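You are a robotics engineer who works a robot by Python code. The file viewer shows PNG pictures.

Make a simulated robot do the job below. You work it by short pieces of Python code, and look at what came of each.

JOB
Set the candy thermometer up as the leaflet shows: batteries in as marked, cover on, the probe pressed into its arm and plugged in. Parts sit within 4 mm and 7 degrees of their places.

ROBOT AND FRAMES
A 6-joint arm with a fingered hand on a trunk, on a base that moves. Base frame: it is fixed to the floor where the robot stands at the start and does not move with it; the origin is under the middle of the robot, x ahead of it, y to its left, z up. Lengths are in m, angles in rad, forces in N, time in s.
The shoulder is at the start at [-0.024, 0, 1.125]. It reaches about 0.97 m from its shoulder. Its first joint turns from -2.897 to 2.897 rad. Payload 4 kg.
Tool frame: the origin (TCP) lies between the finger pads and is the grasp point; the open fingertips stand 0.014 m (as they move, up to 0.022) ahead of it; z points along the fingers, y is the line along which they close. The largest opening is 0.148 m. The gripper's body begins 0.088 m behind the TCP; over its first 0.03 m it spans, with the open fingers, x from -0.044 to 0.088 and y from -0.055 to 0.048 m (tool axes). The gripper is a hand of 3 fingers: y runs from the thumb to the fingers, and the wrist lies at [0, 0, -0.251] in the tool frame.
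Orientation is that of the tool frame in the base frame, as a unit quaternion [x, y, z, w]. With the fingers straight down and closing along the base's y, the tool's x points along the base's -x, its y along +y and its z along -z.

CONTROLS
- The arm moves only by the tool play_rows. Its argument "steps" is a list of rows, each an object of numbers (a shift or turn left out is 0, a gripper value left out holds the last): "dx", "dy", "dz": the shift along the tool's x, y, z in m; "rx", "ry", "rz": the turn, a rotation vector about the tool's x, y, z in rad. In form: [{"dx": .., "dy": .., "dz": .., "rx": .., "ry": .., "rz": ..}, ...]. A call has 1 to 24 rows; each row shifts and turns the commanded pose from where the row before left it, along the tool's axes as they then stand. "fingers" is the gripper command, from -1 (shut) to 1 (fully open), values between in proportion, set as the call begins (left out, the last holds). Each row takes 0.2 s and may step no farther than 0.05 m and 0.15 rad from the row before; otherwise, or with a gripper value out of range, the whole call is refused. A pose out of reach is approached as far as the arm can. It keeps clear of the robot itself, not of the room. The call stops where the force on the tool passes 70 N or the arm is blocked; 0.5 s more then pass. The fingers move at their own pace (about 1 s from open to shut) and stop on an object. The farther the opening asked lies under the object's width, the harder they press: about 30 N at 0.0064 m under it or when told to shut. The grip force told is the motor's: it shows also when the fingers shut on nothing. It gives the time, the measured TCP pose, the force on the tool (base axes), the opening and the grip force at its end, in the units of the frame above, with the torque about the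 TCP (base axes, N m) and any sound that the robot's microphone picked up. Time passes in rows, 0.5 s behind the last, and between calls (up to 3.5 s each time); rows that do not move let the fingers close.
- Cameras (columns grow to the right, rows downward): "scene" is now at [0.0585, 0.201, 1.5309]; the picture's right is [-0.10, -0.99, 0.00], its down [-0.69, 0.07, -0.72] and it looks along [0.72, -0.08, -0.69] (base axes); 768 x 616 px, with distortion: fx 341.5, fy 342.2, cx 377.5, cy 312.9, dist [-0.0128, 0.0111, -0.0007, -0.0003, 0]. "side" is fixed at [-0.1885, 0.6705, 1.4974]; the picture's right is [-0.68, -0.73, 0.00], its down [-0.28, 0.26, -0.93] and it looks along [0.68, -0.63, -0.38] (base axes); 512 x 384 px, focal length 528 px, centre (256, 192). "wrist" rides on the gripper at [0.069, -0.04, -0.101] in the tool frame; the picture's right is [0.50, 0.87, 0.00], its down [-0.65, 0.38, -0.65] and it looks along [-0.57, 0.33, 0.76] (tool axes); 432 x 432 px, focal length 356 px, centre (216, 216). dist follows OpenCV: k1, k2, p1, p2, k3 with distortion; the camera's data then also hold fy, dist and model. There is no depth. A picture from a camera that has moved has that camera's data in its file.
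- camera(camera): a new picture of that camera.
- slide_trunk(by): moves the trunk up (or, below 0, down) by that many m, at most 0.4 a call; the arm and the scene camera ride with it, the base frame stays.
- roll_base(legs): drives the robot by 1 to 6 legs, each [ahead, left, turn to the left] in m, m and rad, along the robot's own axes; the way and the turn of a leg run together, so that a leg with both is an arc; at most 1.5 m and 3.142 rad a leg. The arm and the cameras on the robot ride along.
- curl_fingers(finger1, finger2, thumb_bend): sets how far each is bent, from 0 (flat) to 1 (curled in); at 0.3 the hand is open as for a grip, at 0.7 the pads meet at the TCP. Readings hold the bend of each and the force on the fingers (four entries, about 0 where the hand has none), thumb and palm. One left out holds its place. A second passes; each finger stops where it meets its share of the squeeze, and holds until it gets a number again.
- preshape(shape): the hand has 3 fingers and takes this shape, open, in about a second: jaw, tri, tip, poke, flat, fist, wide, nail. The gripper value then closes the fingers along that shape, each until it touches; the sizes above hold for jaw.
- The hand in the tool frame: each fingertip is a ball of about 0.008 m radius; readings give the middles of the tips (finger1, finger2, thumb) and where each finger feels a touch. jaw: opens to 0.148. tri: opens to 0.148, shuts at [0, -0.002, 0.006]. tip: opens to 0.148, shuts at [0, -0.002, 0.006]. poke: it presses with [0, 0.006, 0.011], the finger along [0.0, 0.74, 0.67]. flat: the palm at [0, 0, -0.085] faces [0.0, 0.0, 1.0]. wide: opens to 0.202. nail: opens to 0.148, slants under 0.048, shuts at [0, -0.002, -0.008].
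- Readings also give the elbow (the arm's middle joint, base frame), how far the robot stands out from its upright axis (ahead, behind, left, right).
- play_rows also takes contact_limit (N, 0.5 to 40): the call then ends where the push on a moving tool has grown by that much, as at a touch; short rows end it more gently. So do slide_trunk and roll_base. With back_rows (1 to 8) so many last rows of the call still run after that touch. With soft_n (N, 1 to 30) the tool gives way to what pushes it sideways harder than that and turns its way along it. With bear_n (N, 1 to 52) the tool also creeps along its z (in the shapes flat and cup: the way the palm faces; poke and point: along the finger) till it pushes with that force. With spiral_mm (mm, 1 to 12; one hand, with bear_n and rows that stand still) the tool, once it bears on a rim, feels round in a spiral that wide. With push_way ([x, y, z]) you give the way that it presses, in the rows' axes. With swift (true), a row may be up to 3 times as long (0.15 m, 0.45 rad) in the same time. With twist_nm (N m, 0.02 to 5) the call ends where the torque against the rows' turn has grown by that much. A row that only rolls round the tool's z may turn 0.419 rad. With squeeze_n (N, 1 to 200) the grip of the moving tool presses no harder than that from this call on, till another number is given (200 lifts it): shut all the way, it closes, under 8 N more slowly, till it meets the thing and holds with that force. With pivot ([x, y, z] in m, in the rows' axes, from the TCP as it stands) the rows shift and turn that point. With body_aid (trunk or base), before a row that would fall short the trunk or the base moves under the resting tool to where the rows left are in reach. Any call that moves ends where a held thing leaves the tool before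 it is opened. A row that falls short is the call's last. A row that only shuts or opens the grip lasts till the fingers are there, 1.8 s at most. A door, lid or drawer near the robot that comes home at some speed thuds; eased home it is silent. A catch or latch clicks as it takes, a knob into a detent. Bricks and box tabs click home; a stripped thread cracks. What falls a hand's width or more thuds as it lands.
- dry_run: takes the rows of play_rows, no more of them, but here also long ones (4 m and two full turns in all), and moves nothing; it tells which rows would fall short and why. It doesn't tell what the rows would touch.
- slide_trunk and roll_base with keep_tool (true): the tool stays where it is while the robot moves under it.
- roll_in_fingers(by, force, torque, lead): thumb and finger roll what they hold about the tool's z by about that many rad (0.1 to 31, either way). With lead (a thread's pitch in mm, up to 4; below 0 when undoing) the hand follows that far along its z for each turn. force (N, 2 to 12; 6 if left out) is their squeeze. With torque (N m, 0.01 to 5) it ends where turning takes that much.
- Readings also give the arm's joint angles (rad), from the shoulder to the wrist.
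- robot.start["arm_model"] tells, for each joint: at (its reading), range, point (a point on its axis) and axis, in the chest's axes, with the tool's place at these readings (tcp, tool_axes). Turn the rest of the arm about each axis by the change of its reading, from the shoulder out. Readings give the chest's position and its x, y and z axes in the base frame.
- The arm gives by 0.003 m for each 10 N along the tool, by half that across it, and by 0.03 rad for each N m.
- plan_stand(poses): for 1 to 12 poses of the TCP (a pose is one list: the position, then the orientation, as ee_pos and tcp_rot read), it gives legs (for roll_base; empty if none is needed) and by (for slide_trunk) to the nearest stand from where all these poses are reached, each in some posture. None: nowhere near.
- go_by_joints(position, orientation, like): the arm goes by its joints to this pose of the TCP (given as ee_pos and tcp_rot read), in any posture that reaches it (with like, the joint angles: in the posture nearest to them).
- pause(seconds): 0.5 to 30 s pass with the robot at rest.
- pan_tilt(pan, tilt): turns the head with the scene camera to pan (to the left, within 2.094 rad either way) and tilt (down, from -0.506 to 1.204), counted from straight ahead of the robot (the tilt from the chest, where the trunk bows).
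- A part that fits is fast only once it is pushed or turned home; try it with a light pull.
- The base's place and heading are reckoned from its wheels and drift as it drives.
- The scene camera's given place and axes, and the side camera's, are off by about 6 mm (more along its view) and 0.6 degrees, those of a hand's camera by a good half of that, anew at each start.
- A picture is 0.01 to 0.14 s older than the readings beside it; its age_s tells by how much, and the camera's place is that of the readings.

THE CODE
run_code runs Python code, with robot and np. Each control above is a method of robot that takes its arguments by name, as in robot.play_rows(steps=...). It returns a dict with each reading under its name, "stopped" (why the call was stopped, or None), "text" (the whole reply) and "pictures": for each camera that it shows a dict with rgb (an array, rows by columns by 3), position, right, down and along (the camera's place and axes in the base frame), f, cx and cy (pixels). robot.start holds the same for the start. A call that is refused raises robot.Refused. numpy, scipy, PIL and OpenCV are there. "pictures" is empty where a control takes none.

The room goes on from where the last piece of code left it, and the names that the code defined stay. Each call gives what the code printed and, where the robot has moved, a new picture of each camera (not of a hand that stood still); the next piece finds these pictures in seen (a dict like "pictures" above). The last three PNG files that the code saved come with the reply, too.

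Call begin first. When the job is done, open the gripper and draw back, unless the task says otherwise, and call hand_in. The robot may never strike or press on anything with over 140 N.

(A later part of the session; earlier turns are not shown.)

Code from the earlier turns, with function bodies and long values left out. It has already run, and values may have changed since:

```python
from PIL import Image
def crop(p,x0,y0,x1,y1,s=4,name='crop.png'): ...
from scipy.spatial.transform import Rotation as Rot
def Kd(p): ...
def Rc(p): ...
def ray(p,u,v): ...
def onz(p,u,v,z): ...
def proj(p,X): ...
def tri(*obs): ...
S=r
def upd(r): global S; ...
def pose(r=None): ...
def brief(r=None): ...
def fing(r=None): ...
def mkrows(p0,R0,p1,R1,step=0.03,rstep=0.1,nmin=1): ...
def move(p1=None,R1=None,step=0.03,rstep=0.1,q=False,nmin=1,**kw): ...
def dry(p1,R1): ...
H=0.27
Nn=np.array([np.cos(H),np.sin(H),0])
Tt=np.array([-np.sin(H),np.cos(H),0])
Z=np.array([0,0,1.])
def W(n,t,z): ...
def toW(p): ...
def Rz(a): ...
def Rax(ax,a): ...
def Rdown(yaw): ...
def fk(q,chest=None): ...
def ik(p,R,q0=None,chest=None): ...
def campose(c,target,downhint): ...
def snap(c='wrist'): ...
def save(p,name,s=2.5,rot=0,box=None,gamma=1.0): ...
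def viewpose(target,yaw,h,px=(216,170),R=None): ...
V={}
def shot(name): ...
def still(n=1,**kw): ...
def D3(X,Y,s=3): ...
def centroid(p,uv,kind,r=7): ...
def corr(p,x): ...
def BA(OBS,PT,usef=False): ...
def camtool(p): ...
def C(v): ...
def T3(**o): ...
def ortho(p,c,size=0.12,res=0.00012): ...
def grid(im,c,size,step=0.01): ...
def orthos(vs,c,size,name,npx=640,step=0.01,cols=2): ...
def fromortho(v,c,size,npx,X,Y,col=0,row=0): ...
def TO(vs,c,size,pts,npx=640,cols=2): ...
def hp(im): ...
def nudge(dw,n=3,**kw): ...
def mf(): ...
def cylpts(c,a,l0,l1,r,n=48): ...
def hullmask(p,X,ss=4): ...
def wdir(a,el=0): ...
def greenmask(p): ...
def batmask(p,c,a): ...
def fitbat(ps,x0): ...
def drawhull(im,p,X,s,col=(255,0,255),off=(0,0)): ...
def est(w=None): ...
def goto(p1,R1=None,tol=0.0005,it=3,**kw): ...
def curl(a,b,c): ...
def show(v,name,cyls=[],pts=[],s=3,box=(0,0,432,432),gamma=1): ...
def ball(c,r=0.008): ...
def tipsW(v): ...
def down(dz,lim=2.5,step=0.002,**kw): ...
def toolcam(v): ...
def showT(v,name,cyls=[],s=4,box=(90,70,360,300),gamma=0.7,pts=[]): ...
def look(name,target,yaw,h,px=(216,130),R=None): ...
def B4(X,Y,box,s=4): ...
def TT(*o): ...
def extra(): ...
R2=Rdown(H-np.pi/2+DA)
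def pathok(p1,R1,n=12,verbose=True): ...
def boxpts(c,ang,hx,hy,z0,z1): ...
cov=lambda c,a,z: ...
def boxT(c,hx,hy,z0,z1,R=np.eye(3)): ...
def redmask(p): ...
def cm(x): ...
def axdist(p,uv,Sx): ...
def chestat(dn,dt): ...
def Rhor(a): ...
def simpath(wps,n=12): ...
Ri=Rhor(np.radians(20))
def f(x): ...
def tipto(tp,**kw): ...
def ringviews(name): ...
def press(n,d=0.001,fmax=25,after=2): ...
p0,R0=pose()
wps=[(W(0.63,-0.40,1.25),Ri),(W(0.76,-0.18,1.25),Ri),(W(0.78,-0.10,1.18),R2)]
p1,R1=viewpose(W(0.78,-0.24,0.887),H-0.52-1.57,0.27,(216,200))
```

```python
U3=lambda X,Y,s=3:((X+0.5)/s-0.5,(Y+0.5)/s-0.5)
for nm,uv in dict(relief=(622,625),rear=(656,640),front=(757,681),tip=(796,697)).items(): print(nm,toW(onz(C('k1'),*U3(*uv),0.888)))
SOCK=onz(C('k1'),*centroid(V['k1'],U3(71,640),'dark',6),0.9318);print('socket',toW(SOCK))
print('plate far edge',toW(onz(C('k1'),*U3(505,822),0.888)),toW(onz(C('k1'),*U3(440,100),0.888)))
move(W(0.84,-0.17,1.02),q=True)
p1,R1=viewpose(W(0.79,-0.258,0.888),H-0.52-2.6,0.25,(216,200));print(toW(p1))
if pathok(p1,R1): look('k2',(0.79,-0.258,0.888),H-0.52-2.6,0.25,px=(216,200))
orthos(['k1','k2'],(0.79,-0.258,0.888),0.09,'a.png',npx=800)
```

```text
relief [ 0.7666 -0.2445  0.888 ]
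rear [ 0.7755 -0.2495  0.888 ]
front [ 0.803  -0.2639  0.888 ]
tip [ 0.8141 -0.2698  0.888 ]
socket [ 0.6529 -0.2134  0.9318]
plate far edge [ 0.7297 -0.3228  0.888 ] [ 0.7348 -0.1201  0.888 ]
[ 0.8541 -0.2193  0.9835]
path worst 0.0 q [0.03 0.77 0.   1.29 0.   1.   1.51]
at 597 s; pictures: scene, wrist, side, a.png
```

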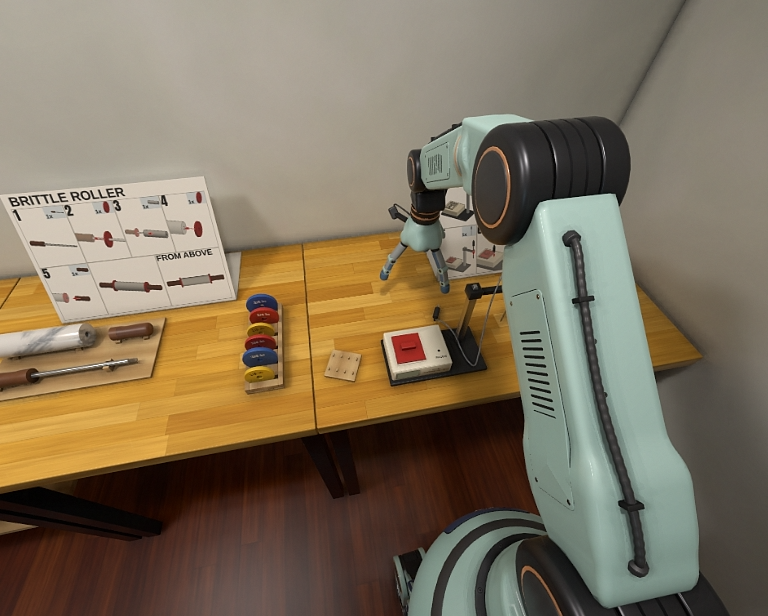

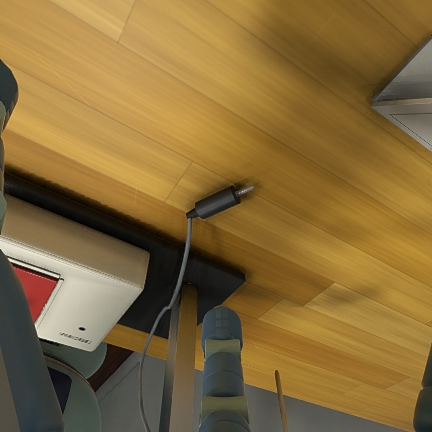

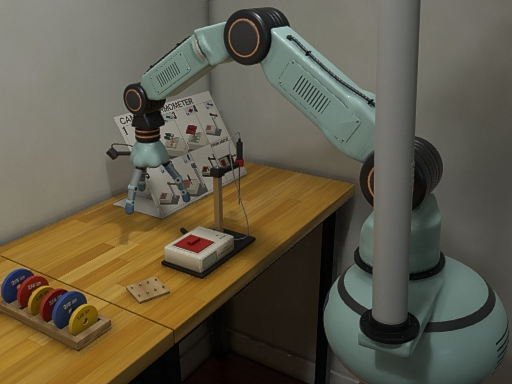

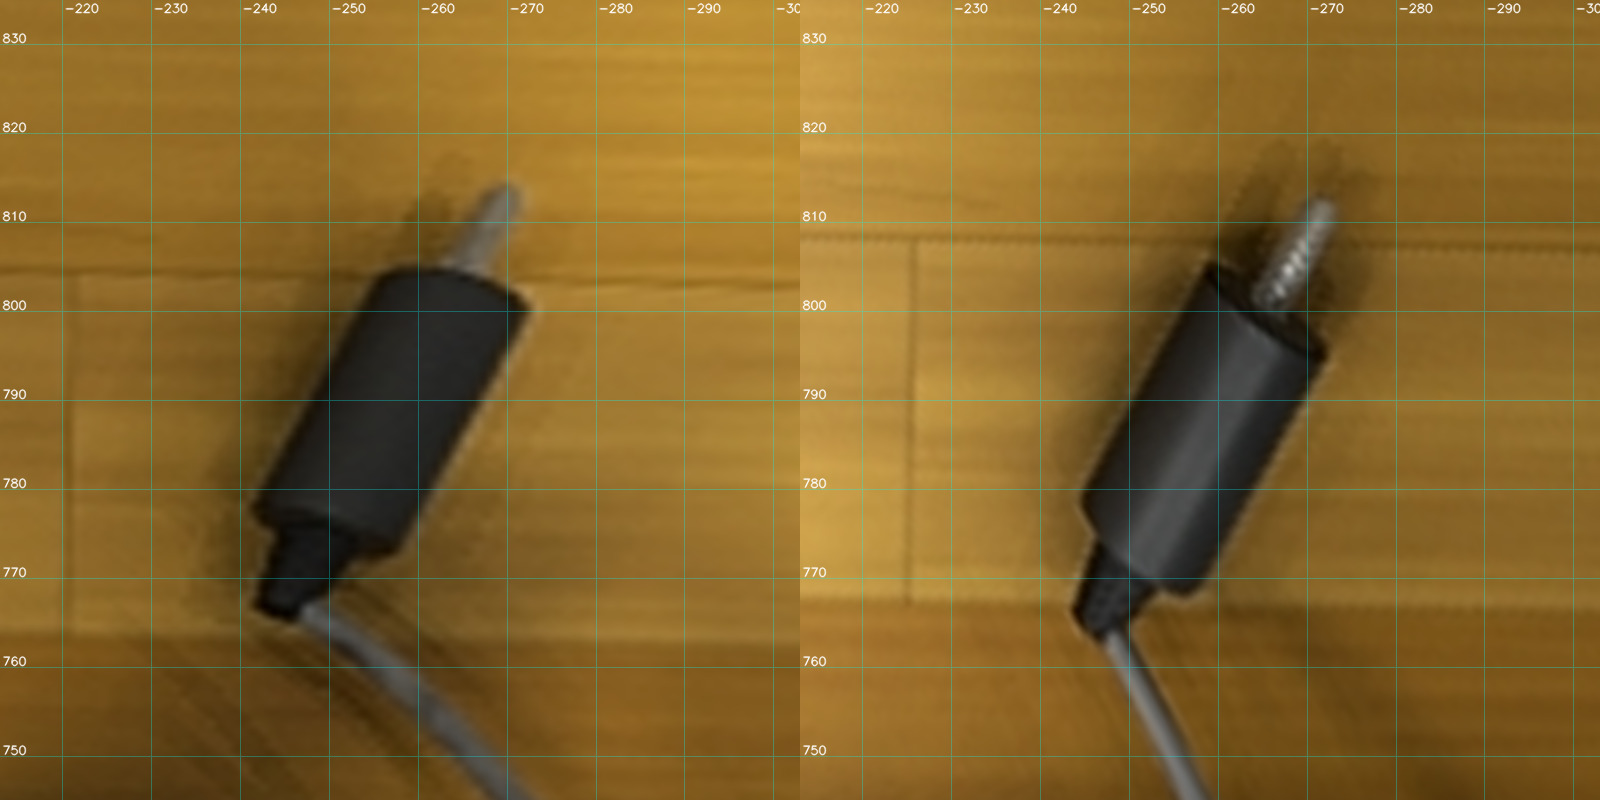

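```python
PL=np.array([0.7878,-0.2575,0.888]);pla=np.radians(-28.5)
move(W(0.84,-0.14,1.02),q=True)
still(4,fingers=-0.4,squeeze_n=10)
Rk=Rdown(H+pla+np.pi/2)
move(None,Rdown(H-np.pi/3),q=True);move(None,Rk,q=True);brief()
curl(0.62,0.62,0.50)
pin_t=np.array([0,0.0075,0.0075])
pk=W(*PL)-Rk@pin_t;print(toW(pk))
move(pk+0.11*Z,step=0.012,contact_limit=4,q=True)
if not S['stopped']: move(pk+0.03*Z,step=0.005,contact_limit=4,q=True)
print(S['stopped'])
if not S['stopped']: goto(pk+0.02*Z,Rk,step=0.005,it=2)
shot('k3')
def plugm(c,a): return [cylpts(c,a,-0.015,0.015,0.007),cylpts(c,a,0.015,0.029,0.0018)]
show('k3','a.png',plugm(W(*PL),wdir(pla)),s=4,box=(60,30,380,300),gamma=0.7);
```

```text
t 609.9 p [0.8466 0.0904 1.0182] z [-0.001  0.007 -1.   ] y [-0.973  0.23   0.002] F [-1.0, 0.0, 0.1] M [0.03, -0.01, 0.02] w 0.0437 g 0.0 stop None q [-0.101, 0.698, 0.0, 1.326, -0.002, 1.044, -2.538]
    joints allow a turn about the tool's z of: [5.411, -0.349]
bend [0.62, 0.62, 0.5] ff [0.0, 0.0, 0.0, 0.0, 0.1, 0.1] tips [[0.0198, 0.0123, 0.0064], [-0.0201, 0.0124, 0.0058], [0.0, -0.044, 0.0063]]
w 0.0445 g 0.1 [-0.3, 0.3, -0.3] None
[ 0.7944 -0.2611  0.8955]
None
at [ 0.7941 -0.2613  0.9153] err mm [0.3 0.2 0.2] rot 0.0028 F [0.3, 0.9, -0.3]
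at 622 s; pictures: scene, wrist, side, a.png
```

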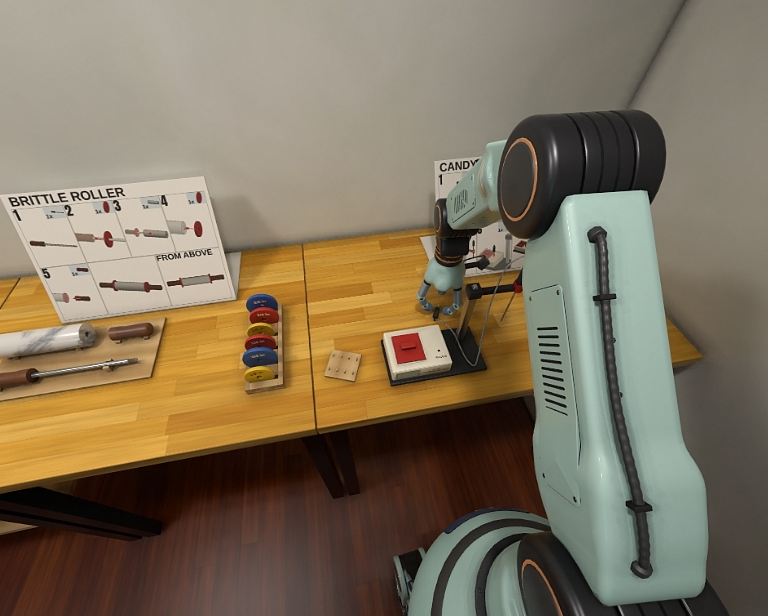

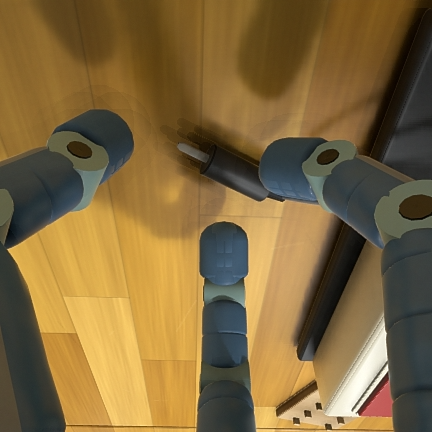

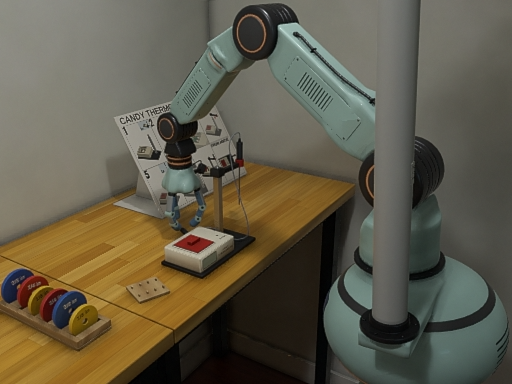

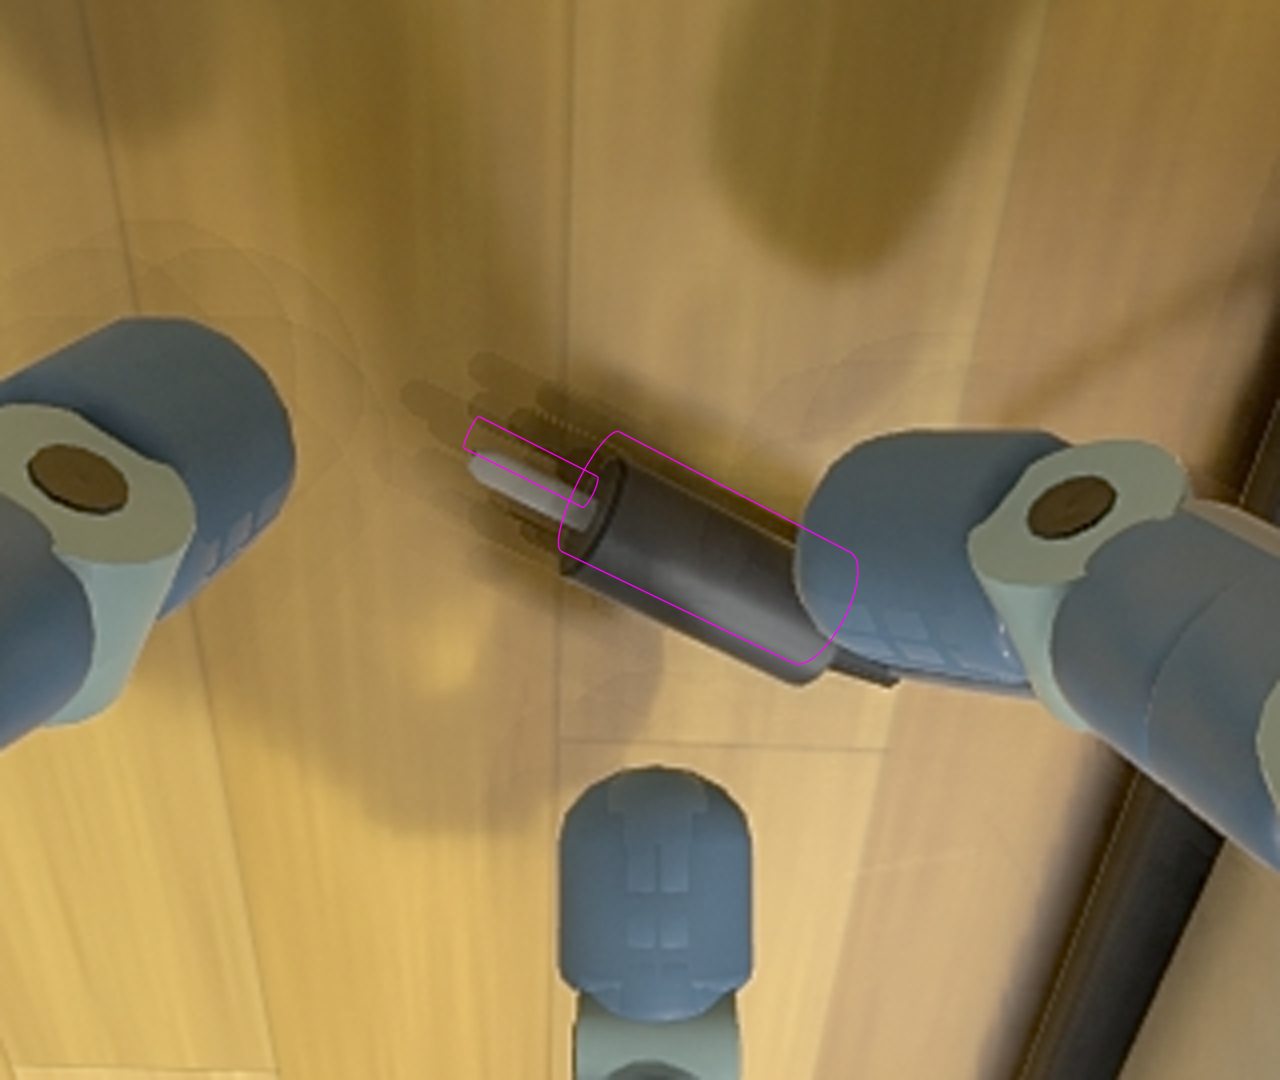

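```python
shot('m0'); print(toW(est()[0])); fing()
print(PL,pla,pk,pin_t,SOCK)
PLw=W(*PL) if abs(PL[0]-0.7878)<1e-3 else PL
show('m0','a.png',cyls=plugm(PLw,wdir(pla)),s=2.2)
sc=snap('scene');sd=snap('side')
save(sc,'b.png',s=1.5);save(sd,'c.png',s=2)
print(S['text'])
```

```text
[ 0.7941 -0.2613  0.9153]
bend [0.62, 0.62, 0.5] ff [0.0, 0.0, 0.0, 0.0, 0.1, 0.0] tips [[0.0198, 0.0123, 0.0064], [-0.0201, 0.0124, 0.0058], [0.0002, -0.0456, 0.0052]]
[ 0.7878 -0.2575  0.888 ] -0.49741883681838395 [ 0.8352 -0.0397  0.8955] [0.     0.0075 0.0075] [ 0.6862 -0.0315  0.9318]
time: 621.9
ee_pos: [0.8355, -0.0406, 0.9148]
tcp_rot: [-0.622, 0.783, -0.001, -0.001]
ft_force: [0.3, 0.9, -0.3]
moment: [0.0, -0.04, -0.02]
gripper_width: 0.0444
grip_force: 0.1
shape: fingers
bend: [0.62, 0.62, 0.5]
finger forces: [0.0, 0.0, 0.0, 0.0, 0.1, 0.0]
fingertips: [[0.0198, 0.0123, 0.0064], [-0.0201, 0.0124, 0.0058], [0.0002, -0.0456, 0.0052]]
joint angles: [0.11, 0.749, 0.0, 1.58, 0.007, 0.744, -2.761]
elbow: [0.5779, -0.0809, 1.3971]
joints allow a turn about the tool's z of: [5.76, -0.175]
trunk travel left (down, up): [-0.315, 0.002]
robot x, y, heading: [0.2882, -0.1225, 0.266]
stands out: [0.624, 0.26, 0.347, 0.26]
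chest position: [0.2528, -0.1365, 1.1699]
chest axes: [[0.9619, 0.2639, -0.0713], [-0.2646, 0.9644, 0.0], [0.0688, 0.0189, 0.9975]]
head pan, tilt: [-0.201, 0.902]
at 622 s; pictures: a.png, b.png, c.png
```

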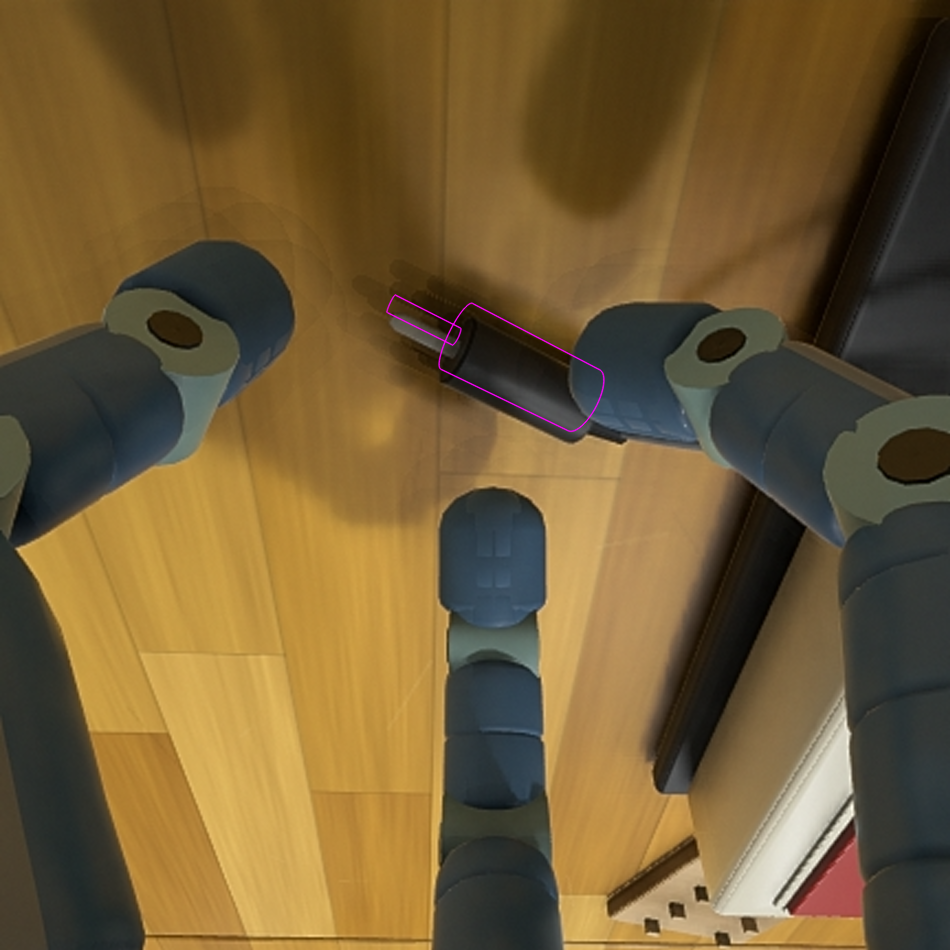

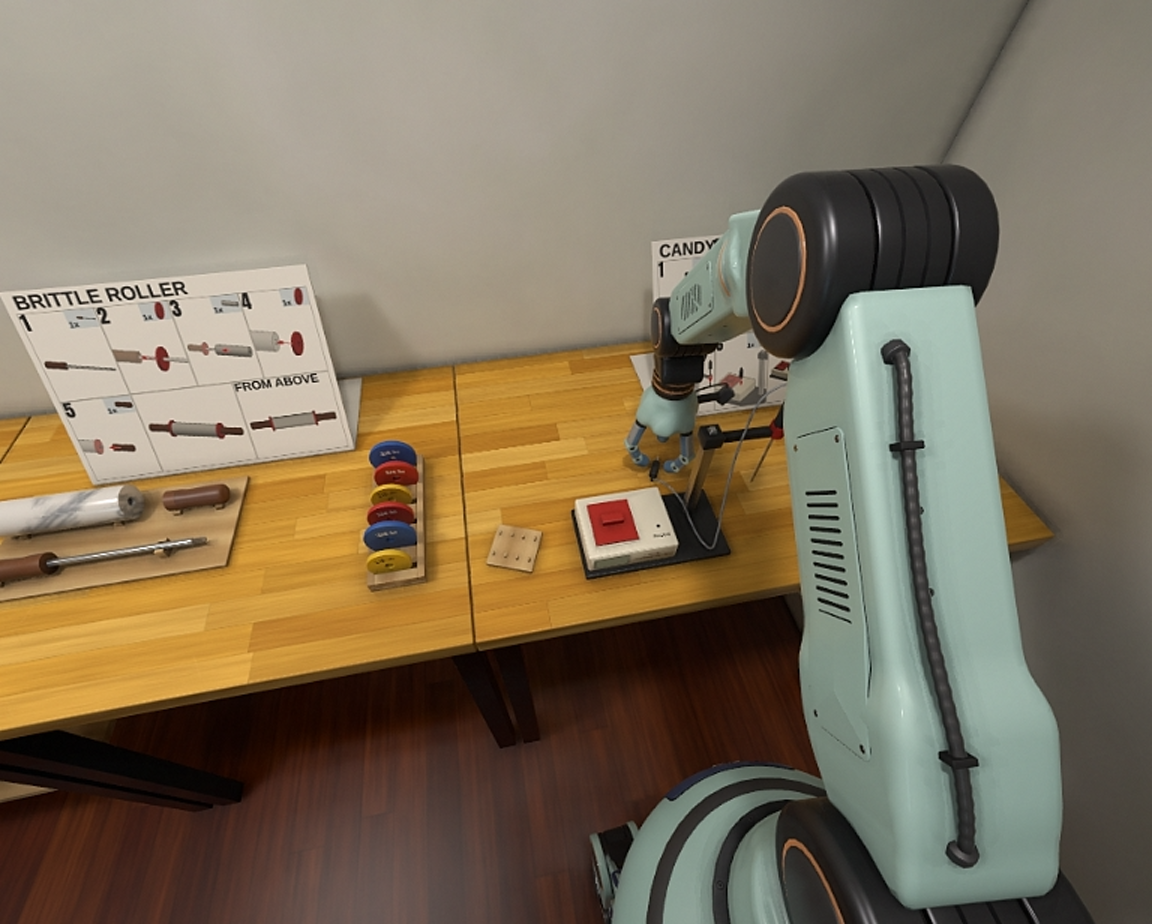

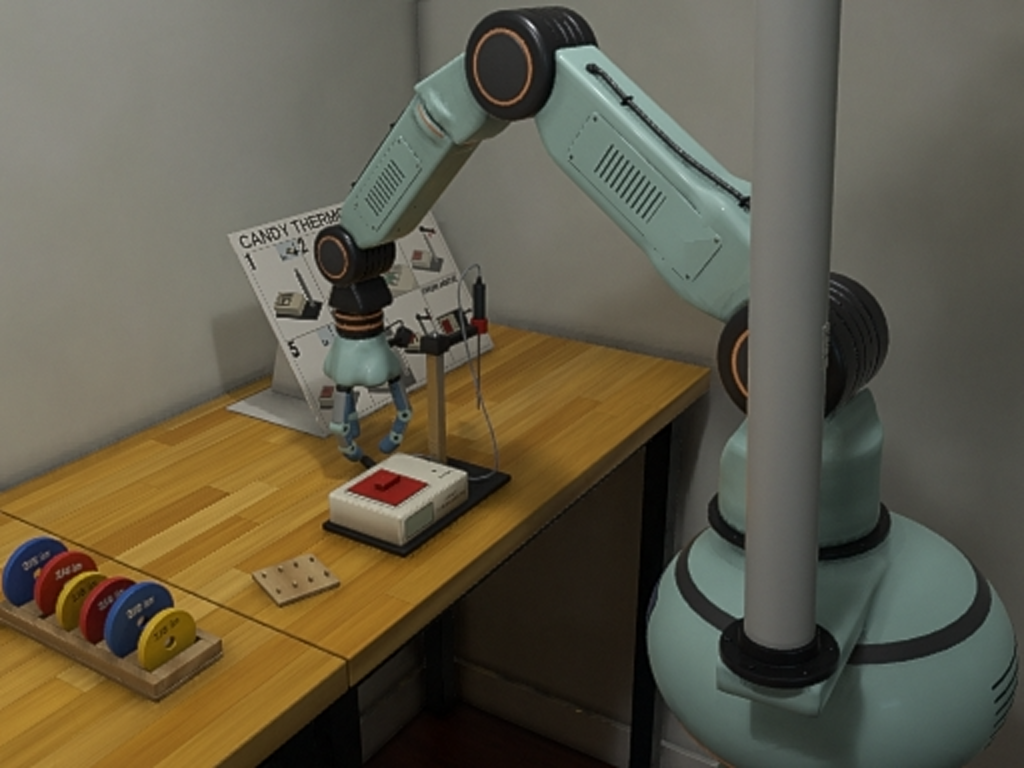

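```python
pk2=pk+W(0.0012,0.0022,0)
goto(pk2+[0,0,0.008],Rk)
down(0.010,lim=2.5)
shot('m1');show('m1','a.png',cyls=plugm(W(*PL)+W(0.0012,0.0022,0),wdir(pla)),s=3,box=(90,70,360,300),gamma=0.7);fing()
```

```text
at [ 0.7953 -0.2594  0.9037] err mm [ 0.3  0.5 -0.2] rot 0.0087 F [0.1, 0.5, -0.5]
down -> [ 0.7947 -0.2603  0.8943] F [ 0.05 -0.01  0.48] M [0.06, -0.02, -0.01] stop stopped in row 5: the force on the tool changed by as much a []
bend [0.63, 0.62, 0.5] ff [0.0, 0.6, 0.1, 0.1, 0.0, 0.0] tips [[0.0189, 0.0105, 0.0054], [-0.0197, 0.0113, 0.0062], [0.0002, -0.0456, 0.0052]]
at 626 s; pictures: scene, wrist, side, a.png
```

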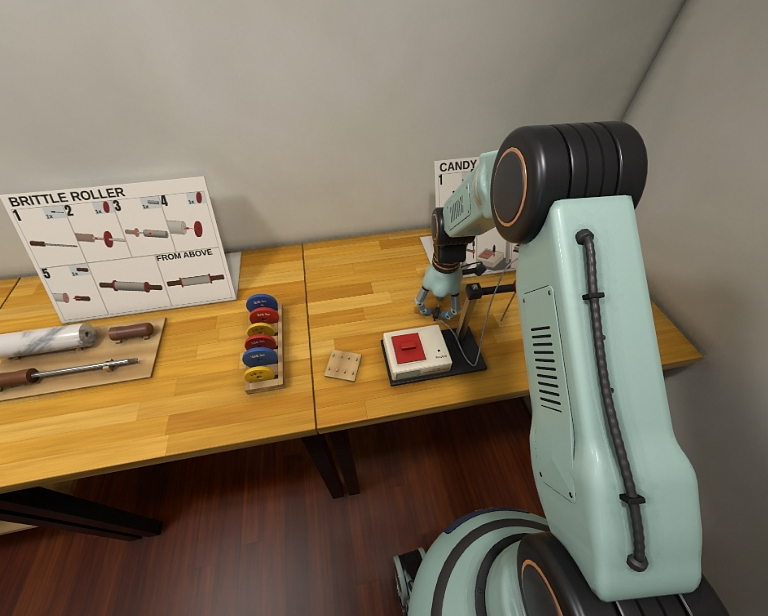

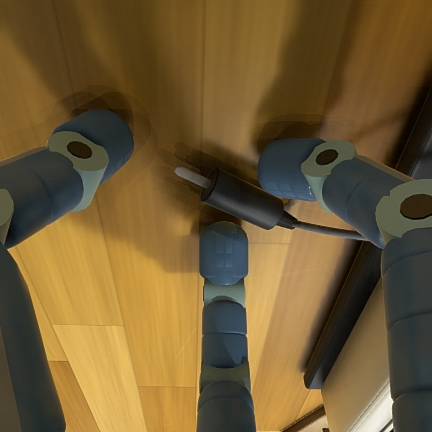

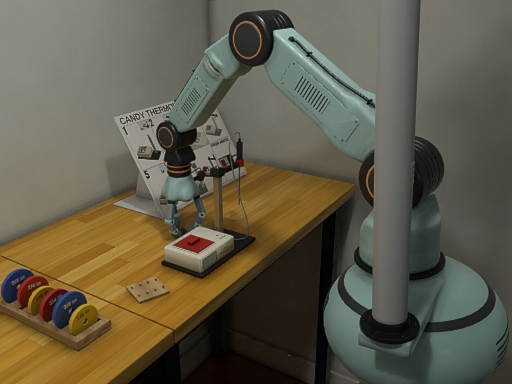

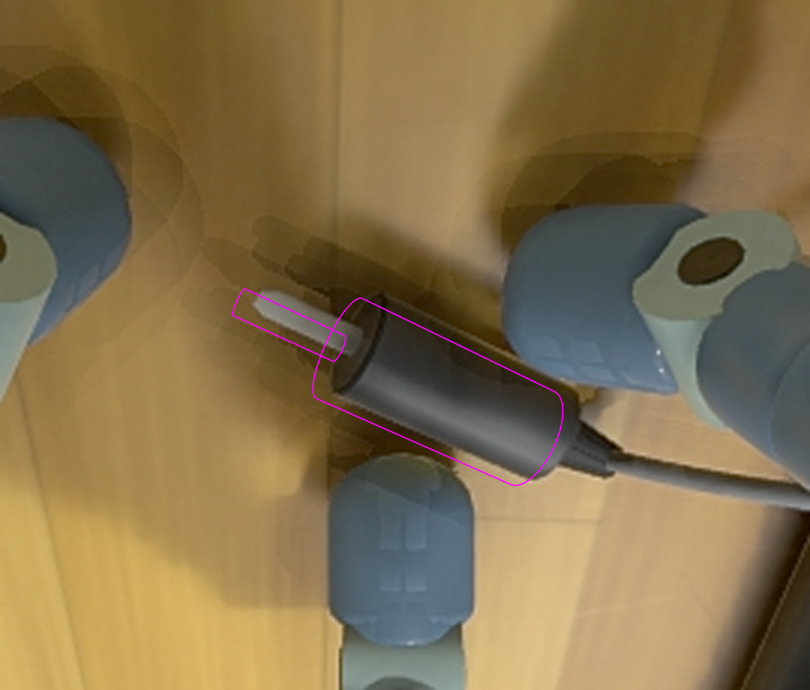

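```python
nudge([0,0,0.001],2)
curl(0.68,0.68,0.50);still(4);fing();print(mf(),S.get('touch'))
shot('m2');showT('m2','a.png',s=3)
```

```text
bend [0.66, 0.66, 0.5] ff [2.0, 2.2, 0.0, 0.0, 0.0, 0.1] tips [[0.0129, 0.0073, 0.007], [-0.013, 0.0073, 0.0066], [0.0002, -0.0456, 0.0052]]
w 0.0382 g 1.8 [-0.8, -0.1, 0.9] None
bend [0.67, 0.66, 0.5] ff [4.9, 4.8, 0.1, 0.0, 0.0, 0.0] tips [[0.0124, 0.006, 0.0062], [-0.0129, 0.0063, 0.0076], [0.0002, -0.0456, 0.0052]]
[-0.3   0.17  0.52] [[0.0075, 0.0059, 0.0071], [-0.0073, 0.006, 0.0078], None]
at 629 s; pictures: scene, wrist, side, a.png
```

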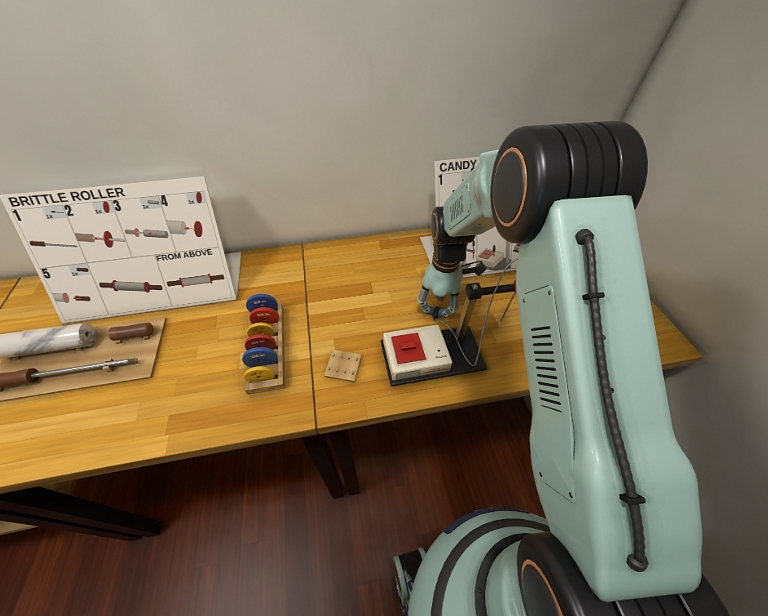

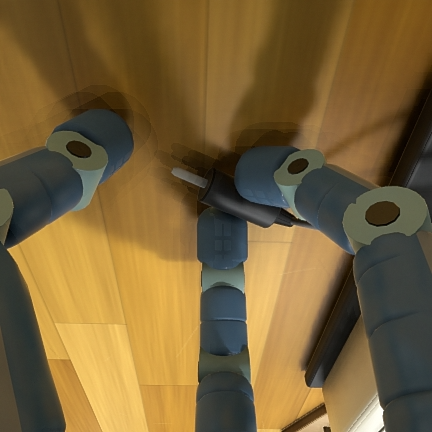

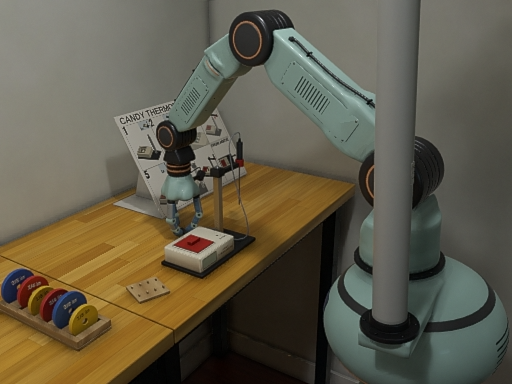

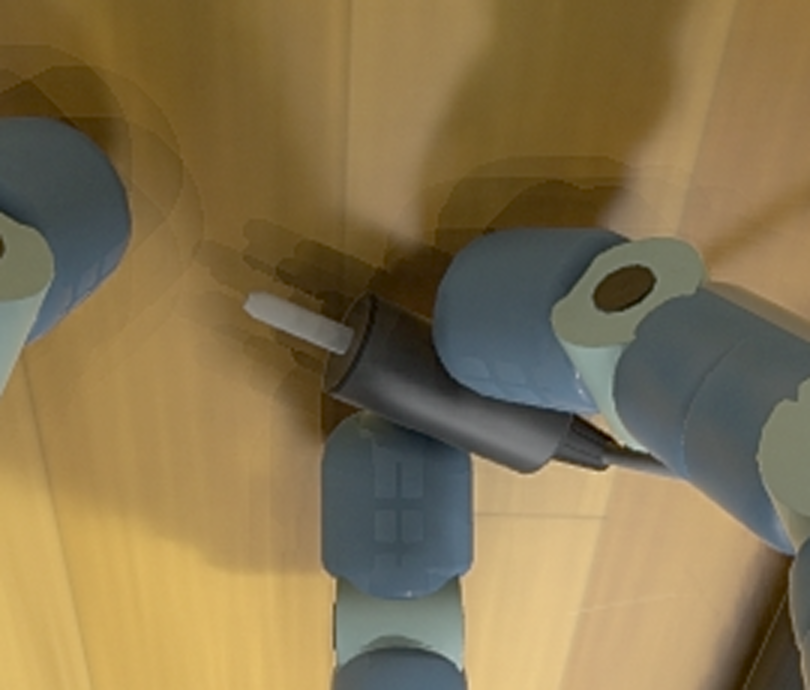

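```python
down(-0.02,lim=4,step=0.004);fing();print(S.get('touch'))
shot('m3');showT('m3','a.png',s=3)
print(toW(W(0,0,0)))
R0_=Rdown(H+0.0)
simpath([(W(0.82,-0.19,0.92),Rdown(H+0.0))])
print(Rdown(H)[:,1]@Nn,Rdown(H)[:,1]@Tt,Rdown(H)[:,0]@Nn)
```

```text
down -> [ 0.7959 -0.2604  0.9152] F [-0.19 -0.13  0.23] M [-0.01, -0.02, 0.0] stop None []
bend [0.67, 0.66, 0.5] ff [4.7, 4.7, 0.0, 0.0, 0.0, 0.0] tips [[0.0124, 0.006, 0.0062], [-0.0136, 0.0067, 0.0066], [0.0002, -0.0456, 0.0052]]
[[0.0069, 0.0063, 0.0076], [-0.0074, 0.0059, 0.008], None]
[0. 0. 0.]
worst 0.0 maxdq 0.1 min|q6| 0.75 q [-0.02  0.79  0.    1.48 -0.    0.8  -1.55] elbow [ 0.55 -0.19  1.38] wrist [ 0.82 -0.19  1.17]
5.543055081935412e-18 0.9999999999999999 -0.9999999999999999
at 632 s; pictures: scene, wrist, side, a.png
```

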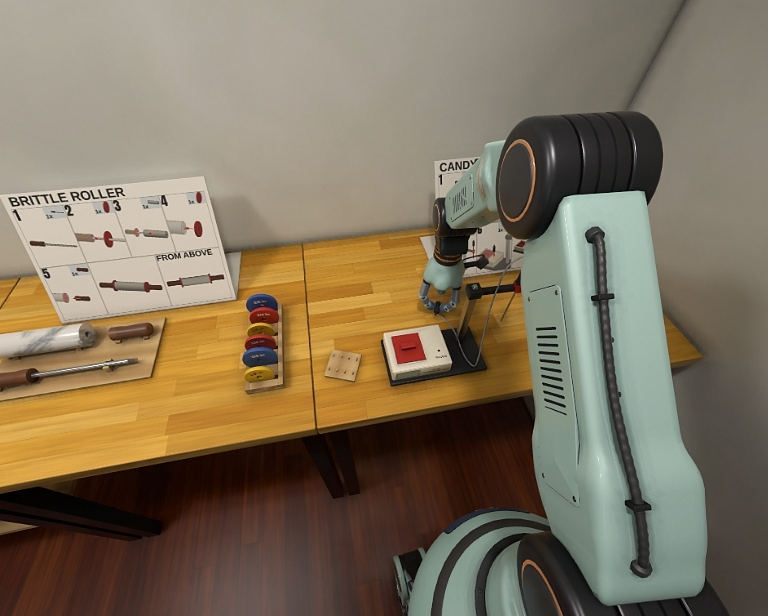

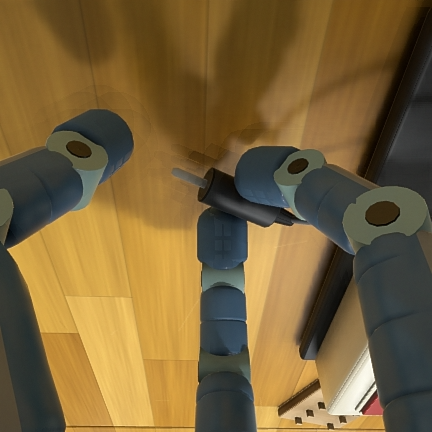

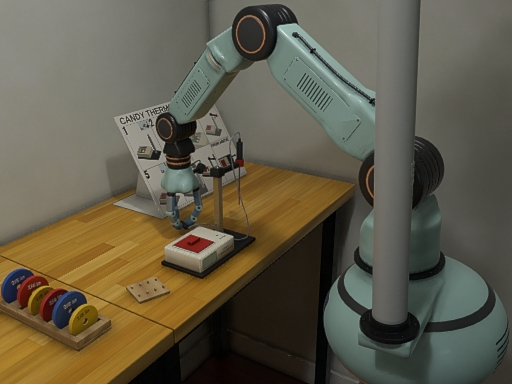

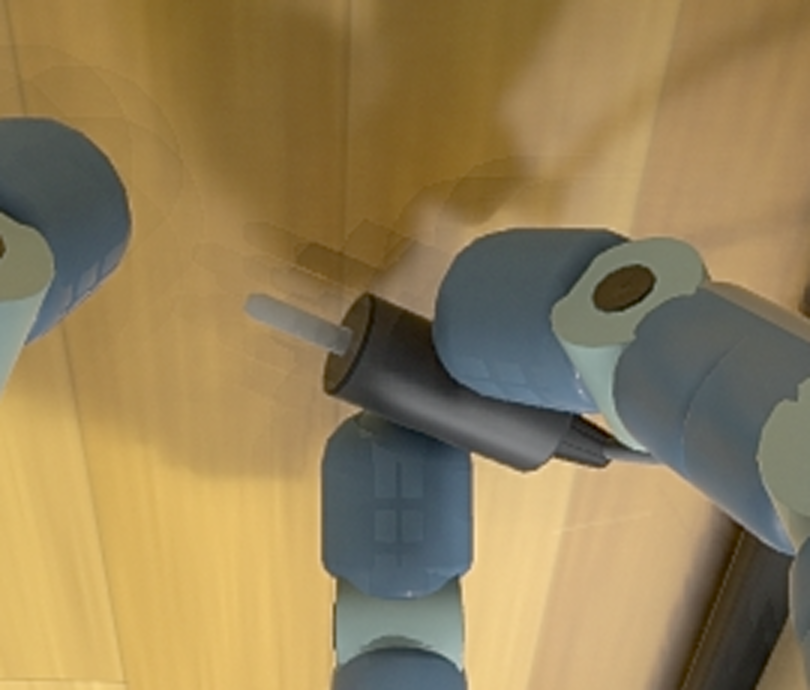

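```python
move(W(0.83,-0.20,0.92),Rk,q=True,step=0.015);print(S['stopped'])
move(W(0.82,-0.19,0.92),Rdown(H),q=True,step=0.015,rstep=0.08);print(S['stopped']);still(2);fing()
def Rx_(a): return Rot.from_rotvec([a,0,0]).as_matrix()
Rp=Rdown(H)@Rx_(np.radians(45));print(toW(Rp[:,2]),toW(Rp[:,1]))
def Rins(a,lean):
    # wrist leans toward direction 'lean' (W angle); pin (0,-sin a,cos a) points down
    d=-wdir(lean);z=d*np.sin(a)-Z*np.cos(a);y=d*np.cos(a)+Z*np.sin(a);return np.array([np.cross(y,z),y,z]).T
for lean in (180,150,120,90):
    print(lean);Ri=Rins(np.radians(38),np.radians(lean))
    simpath([(W(0.82,-0.19,0.90),Rp),(W(0.80,-0.17,1.0),Rdown(H)),(W(0.78,-0.17,1.0),Rdown(H+np.radians(lean-270))),(W(0.653,-0.213,1.0),Ri),(W(0.653,-0.213,0.955),Ri)])
```

```text
None
None
bend [0.67, 0.66, 0.5] ff [4.7, 4.7, 0.0, 0.0, 0.1, 0.0] tips [[0.0124, 0.006, 0.0062], [-0.0136, 0.0067, 0.0066], [0.0002, -0.0456, 0.0052]]
[-0.     -0.7071 -0.7071] [ 0.      0.7071 -0.7071]
180
worst 0.0 maxdq 0.09 min|q6| 0.8 q [-0.31  1.03  0.    1.3  -0.83  1.2  -0.76] elbow [ 0.57 -0.1   1.31] wrist [ 0.82 -0.01  1.08]
worst 0.0 maxdq 0.09 min|q6| 0.91 q [-0.05  0.62  0.    1.54 -0.01  0.91 -1.52] elbow [ 0.5  -0.19  1.43] wrist [ 0.8  -0.17  1.25]
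worst 0.0 maxdq 0.13 min|q6| 0.87 q [-0.06  0.57  0.    1.63 -0.01  0.87  0.06] elbow [ 0.49 -0.19  1.44] wrist [ 0.78 -0.17  1.25]
worst 0.0103 maxdq 0.11 min|q6| 0.05 q [ 0.05  0.18  0.    2.57 -0.12 -0.31  0.08] elbow [ 0.37 -0.2   1.52] wrist [ 0.51 -0.21  1.2 ]
worst 0.0119 maxdq 0.01 min|q6| 0.32 q [ 0.05  0.35  0.    2.57 -0.08 -0.47  0.03] elbow [ 0.42 -0.21  1.49] wrist [ 0.52 -0.21  1.16]
150
worst 0.0 maxdq 0.09 min|q6| 0.8 q [-0.31  1.03  0.    1.3  -0.83  1.2  -0.76] elbow [ 0.57 -0.1   1.31] wrist [ 0.82 -0.01  1.08]
worst 0.0 maxdq 0.09 min|q6| 0.91 q [-0.05  0.62  0.    1.54 -0.01  0.91 -1.52] elbow [ 0.5  -0.19  1.43] wrist [ 0.8  -0.17  1.25]
worst 0.0 maxdq 0.17 min|q6| 0.87 q [-0.06  0.57  0.    1.63 -0.01  0.87  0.58] elbow [ 0.49 -0.19  1.44] wrist [ 0.78 -0.17  1.25]
worst 0.0 maxdq 0.31 min|q6| 0.33 q [-0.22  0.23  0.    2.53 -1.98  0.49  2.65] elbow [ 0.38 -0.17  1.51] wrist [ 0.52 -0.14  1.2 ]
worst 0.0 maxdq 0.03 min|q6| 0.49 q [-0.22  0.38  0.    2.53 -2.22  0.57  2.92] elbow [ 0.43 -0.16  1.49] wrist [ 0.52 -0.14  1.15]
120
worst 0.0 maxdq 0.09 min|q6| 0.8 q [-0.31  1.03  0.    1.3  -0.83  1.2  -0.76] elbow [ 0.57 -0.1   1.31] wrist [ 0.82 -0.01  1.08]
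worst 0.0 maxdq 0.09 min|q6| 0.91 q [-0.05  0.62  0.    1.54 -0.01  0.91 -1.52] elbow [ 0.5  -0.19  1.43] wrist [ 0.8  -0.17  1.25]
worst 0.0 maxdq 0.22 min|q6| 0.87 q [-0.06  0.57  0.    1.63 -0.01  0.87  1.1 ] elbow [ 0.49 -0.19  1.44] wrist [ 0.78 -0.17  1.25]
worst 0.0 maxdq 0.14 min|q6| 0.62 q [-0.34  0.34  0.    2.31 -1.24  0.72  2.47] elbow [ 0.41 -0.15  1.5 ] wrist [ 0.58 -0.08  1.2 ]
worst 0.0 maxdq 0.02 min|q6| 0.69 q [-0.34  0.46  0.    2.32 -1.38  0.69  2.66] elbow [ 0.45 -0.13  1.47] wrist [ 0.58 -0.08  1.15]
90
worst 0.0 maxdq 0.09 min|q6| 0.8 q [-0.31  1.03  0.    1.3  -0.83  1.2  -0.76] elbow [ 0.57 -0.1   1.31] wrist [ 0.82 -0.01  1.08]
worst 0.0 maxdq 0.09 min|q6| 0.91 q [-0.05  0.62  0.    1.54 -0.01  0.91 -1.52] elbow [ 0.5  -0.19  1.43] wrist [ 0.8  -0.17  1.25]
worst 0.0 maxdq 0.26 min|q6| 0.87 q [-0.06  0.57  0.    1.63 -0.01  0.87  1.63] elbow [ 0.49 -0.19  1.44] wrist [ 0.78 -0.17  1.25]
worst 0.0 maxdq 0.08 min|q6| 0.84 q [-0.33  0.47  0.    2.05 -0.81  0.99  2.51] elbow [ 0.45 -0.13  1.47] wrist [ 0.65 -0.06  1.2 ]
worst 0.0 maxdq 0.01 min|q6| 0.92 q [-0.33  0.57  0.    2.05 -0.86  0.92  2.6 ] elbow [ 0.48 -0.12  1.45] wrist [ 0.65 -0.06  1.15]
at 637 s; pictures: scene, wrist, side
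```

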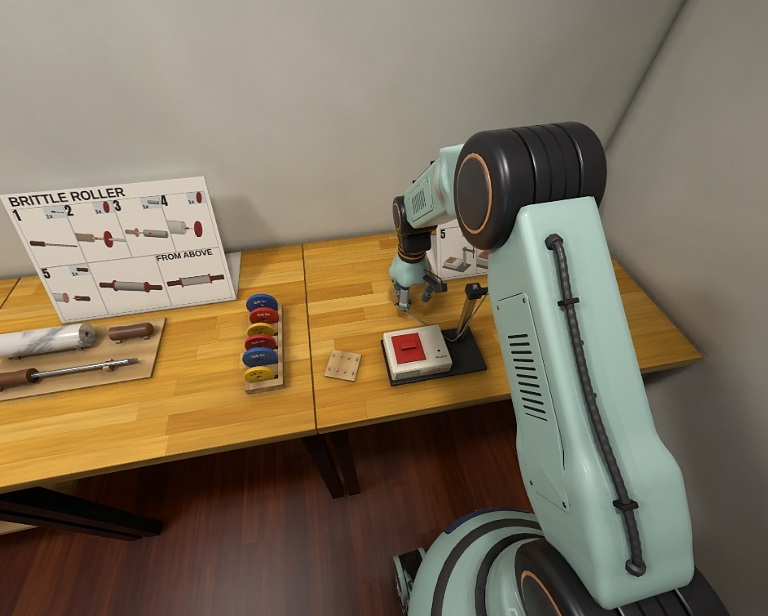

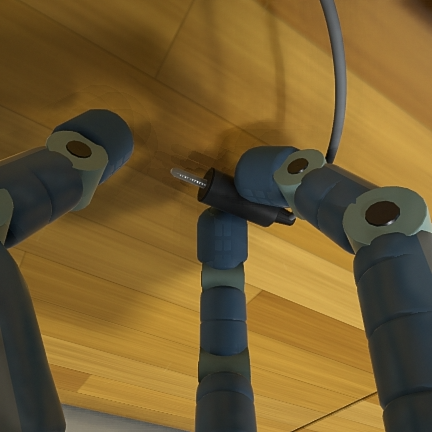

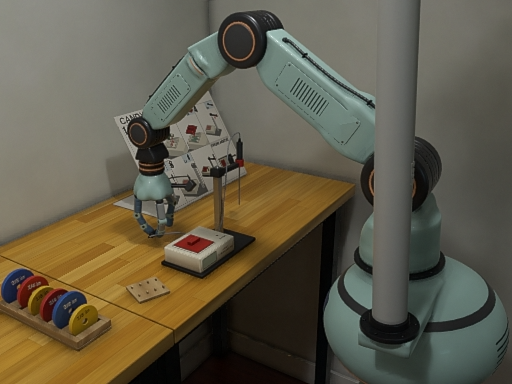

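```python
goto(W(0.82,-0.19,0.902),Rdown(H))
down(0.009,lim=1.5,step=0.001);fing()
shot('m4')
curl(0.655,0.655,0.5);still(2);fing()
curl(0.62,0.62,0.5);still(3);fing()
shot('m5');showT('m5','a.png',s=3)
```

```text
at [ 0.82   -0.1902  0.9018] err mm [-0.   0.2  0.2] rot 0.0057 F [0.9, 0.7, 0.8]
down -> [ 0.8199 -0.1897  0.8962] F [-0.3  -0.05  0.19] M [-0.02, -0.01, -0.03] stop stopped in row 9: the force on the tool changed by as much a []
bend [0.67, 0.67, 0.5] ff [5.1, 5.0, 0.1, 0.0, 0.0, 0.0] tips [[0.0124, 0.006, 0.0062], [-0.0126, 0.0067, 0.0061], [0.0002, -0.0456, 0.0052]]
bend [0.65, 0.65, 0.5] ff [0.0, 0.0, 0.1, 0.1, 0.1, 0.1] tips [[0.0139, 0.0077, 0.0062], [-0.0147, 0.0076, 0.0059], [0.0002, -0.0456, 0.0052]]
w 0.0397 g 0.1 [0.4, 0.0, -0.5] None
bend [0.65, 0.65, 0.5] ff [0.1, 0.0, 0.0, 0.0, 0.1, 0.0] tips [[0.0139, 0.0077, 0.0062], [-0.0147, 0.0076, 0.0059], [0.0002, -0.0456, 0.0052]]
bend [0.62, 0.62, 0.5] ff [0.0, 0.1, 0.1, 0.1, 0.0, 0.0] tips [[0.019, 0.0117, 0.0066], [-0.0189, 0.0114, 0.0058], [0.0002, -0.0456, 0.0052]]
w 0.0442 g 0.1 [0.1, -0.6, 0.0] None
bend [0.62, 0.62, 0.5] ff [0.0, 0.0, 0.0, 0.0, 0.0, 0.0] tips [[0.0202, 0.0116, 0.0069], [-0.0189, 0.0114, 0.0058], [0.0002, -0.0456, 0.0052]]
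at 645 s; pictures: scene, wrist, side, a.png
```

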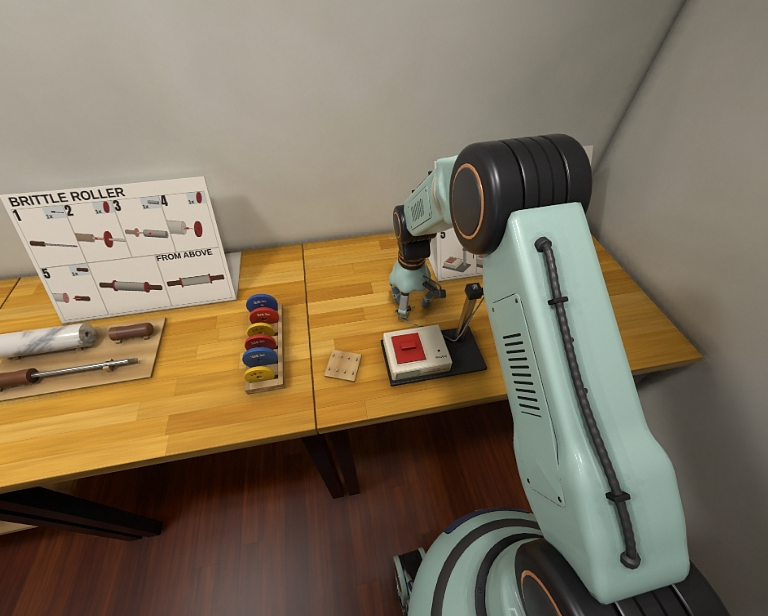

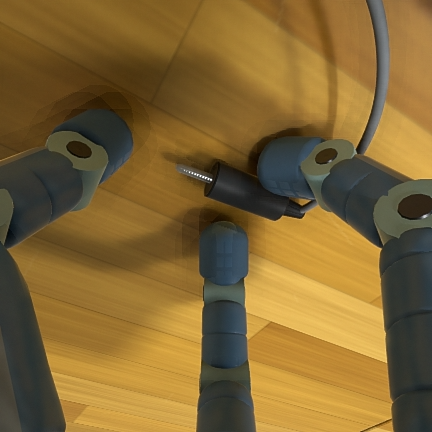

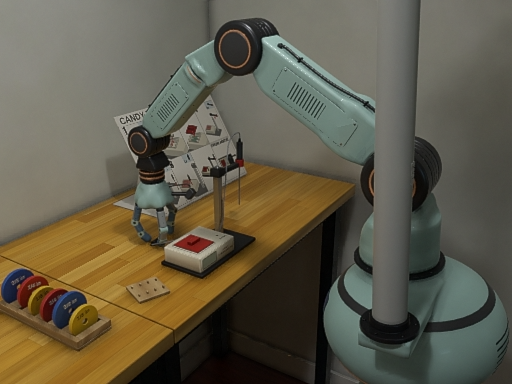

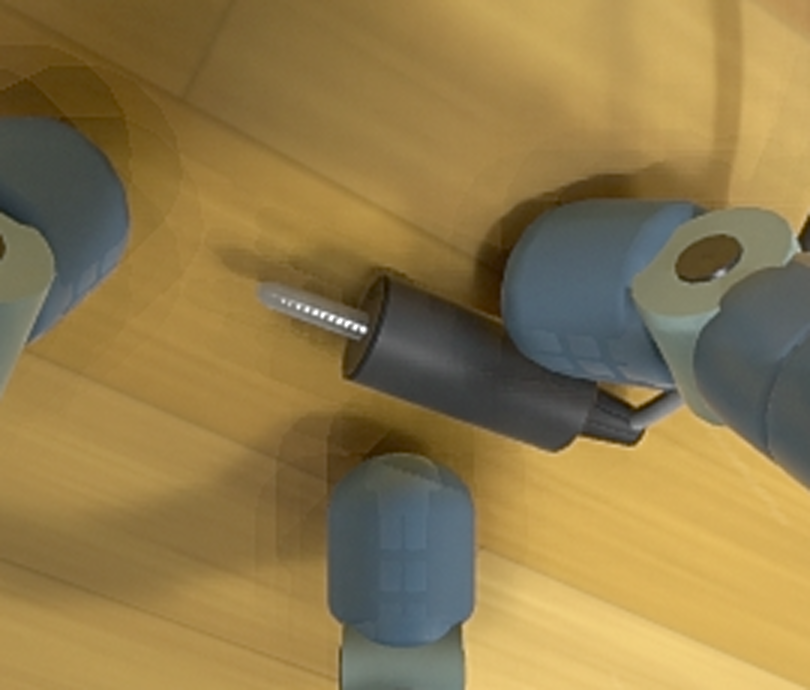

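```python
down(-0.02,lim=4,step=0.005)
shot('m6')
move(W(0.818,-0.172,0.92),Rp,q=True,step=0.015,rstep=0.08);print(S['stopped']);still(3);shot('m7')
PL2=W(0.8175,-0.1835,0.888);a2=wdir(np.radians(-90))
i1=show('m6',None,cyls=plugm(PL2,a2),s=4,box=(120,100,320,300),gamma=0.7)
i2=show('m7',None,cyls=plugm(PL2,a2),s=4,box=(120,60,320,260),gamma=0.7)
Image.fromarray(np.hstack([i1,i2])).save('a.png')
```

```text
down -> [ 0.8203 -0.1894  0.9155] F [-0.09 -0.04 -0.06] M [0.0, -0.01, 0.01] stop None []
None
at 650 s; pictures: scene, wrist, side, a.png
```

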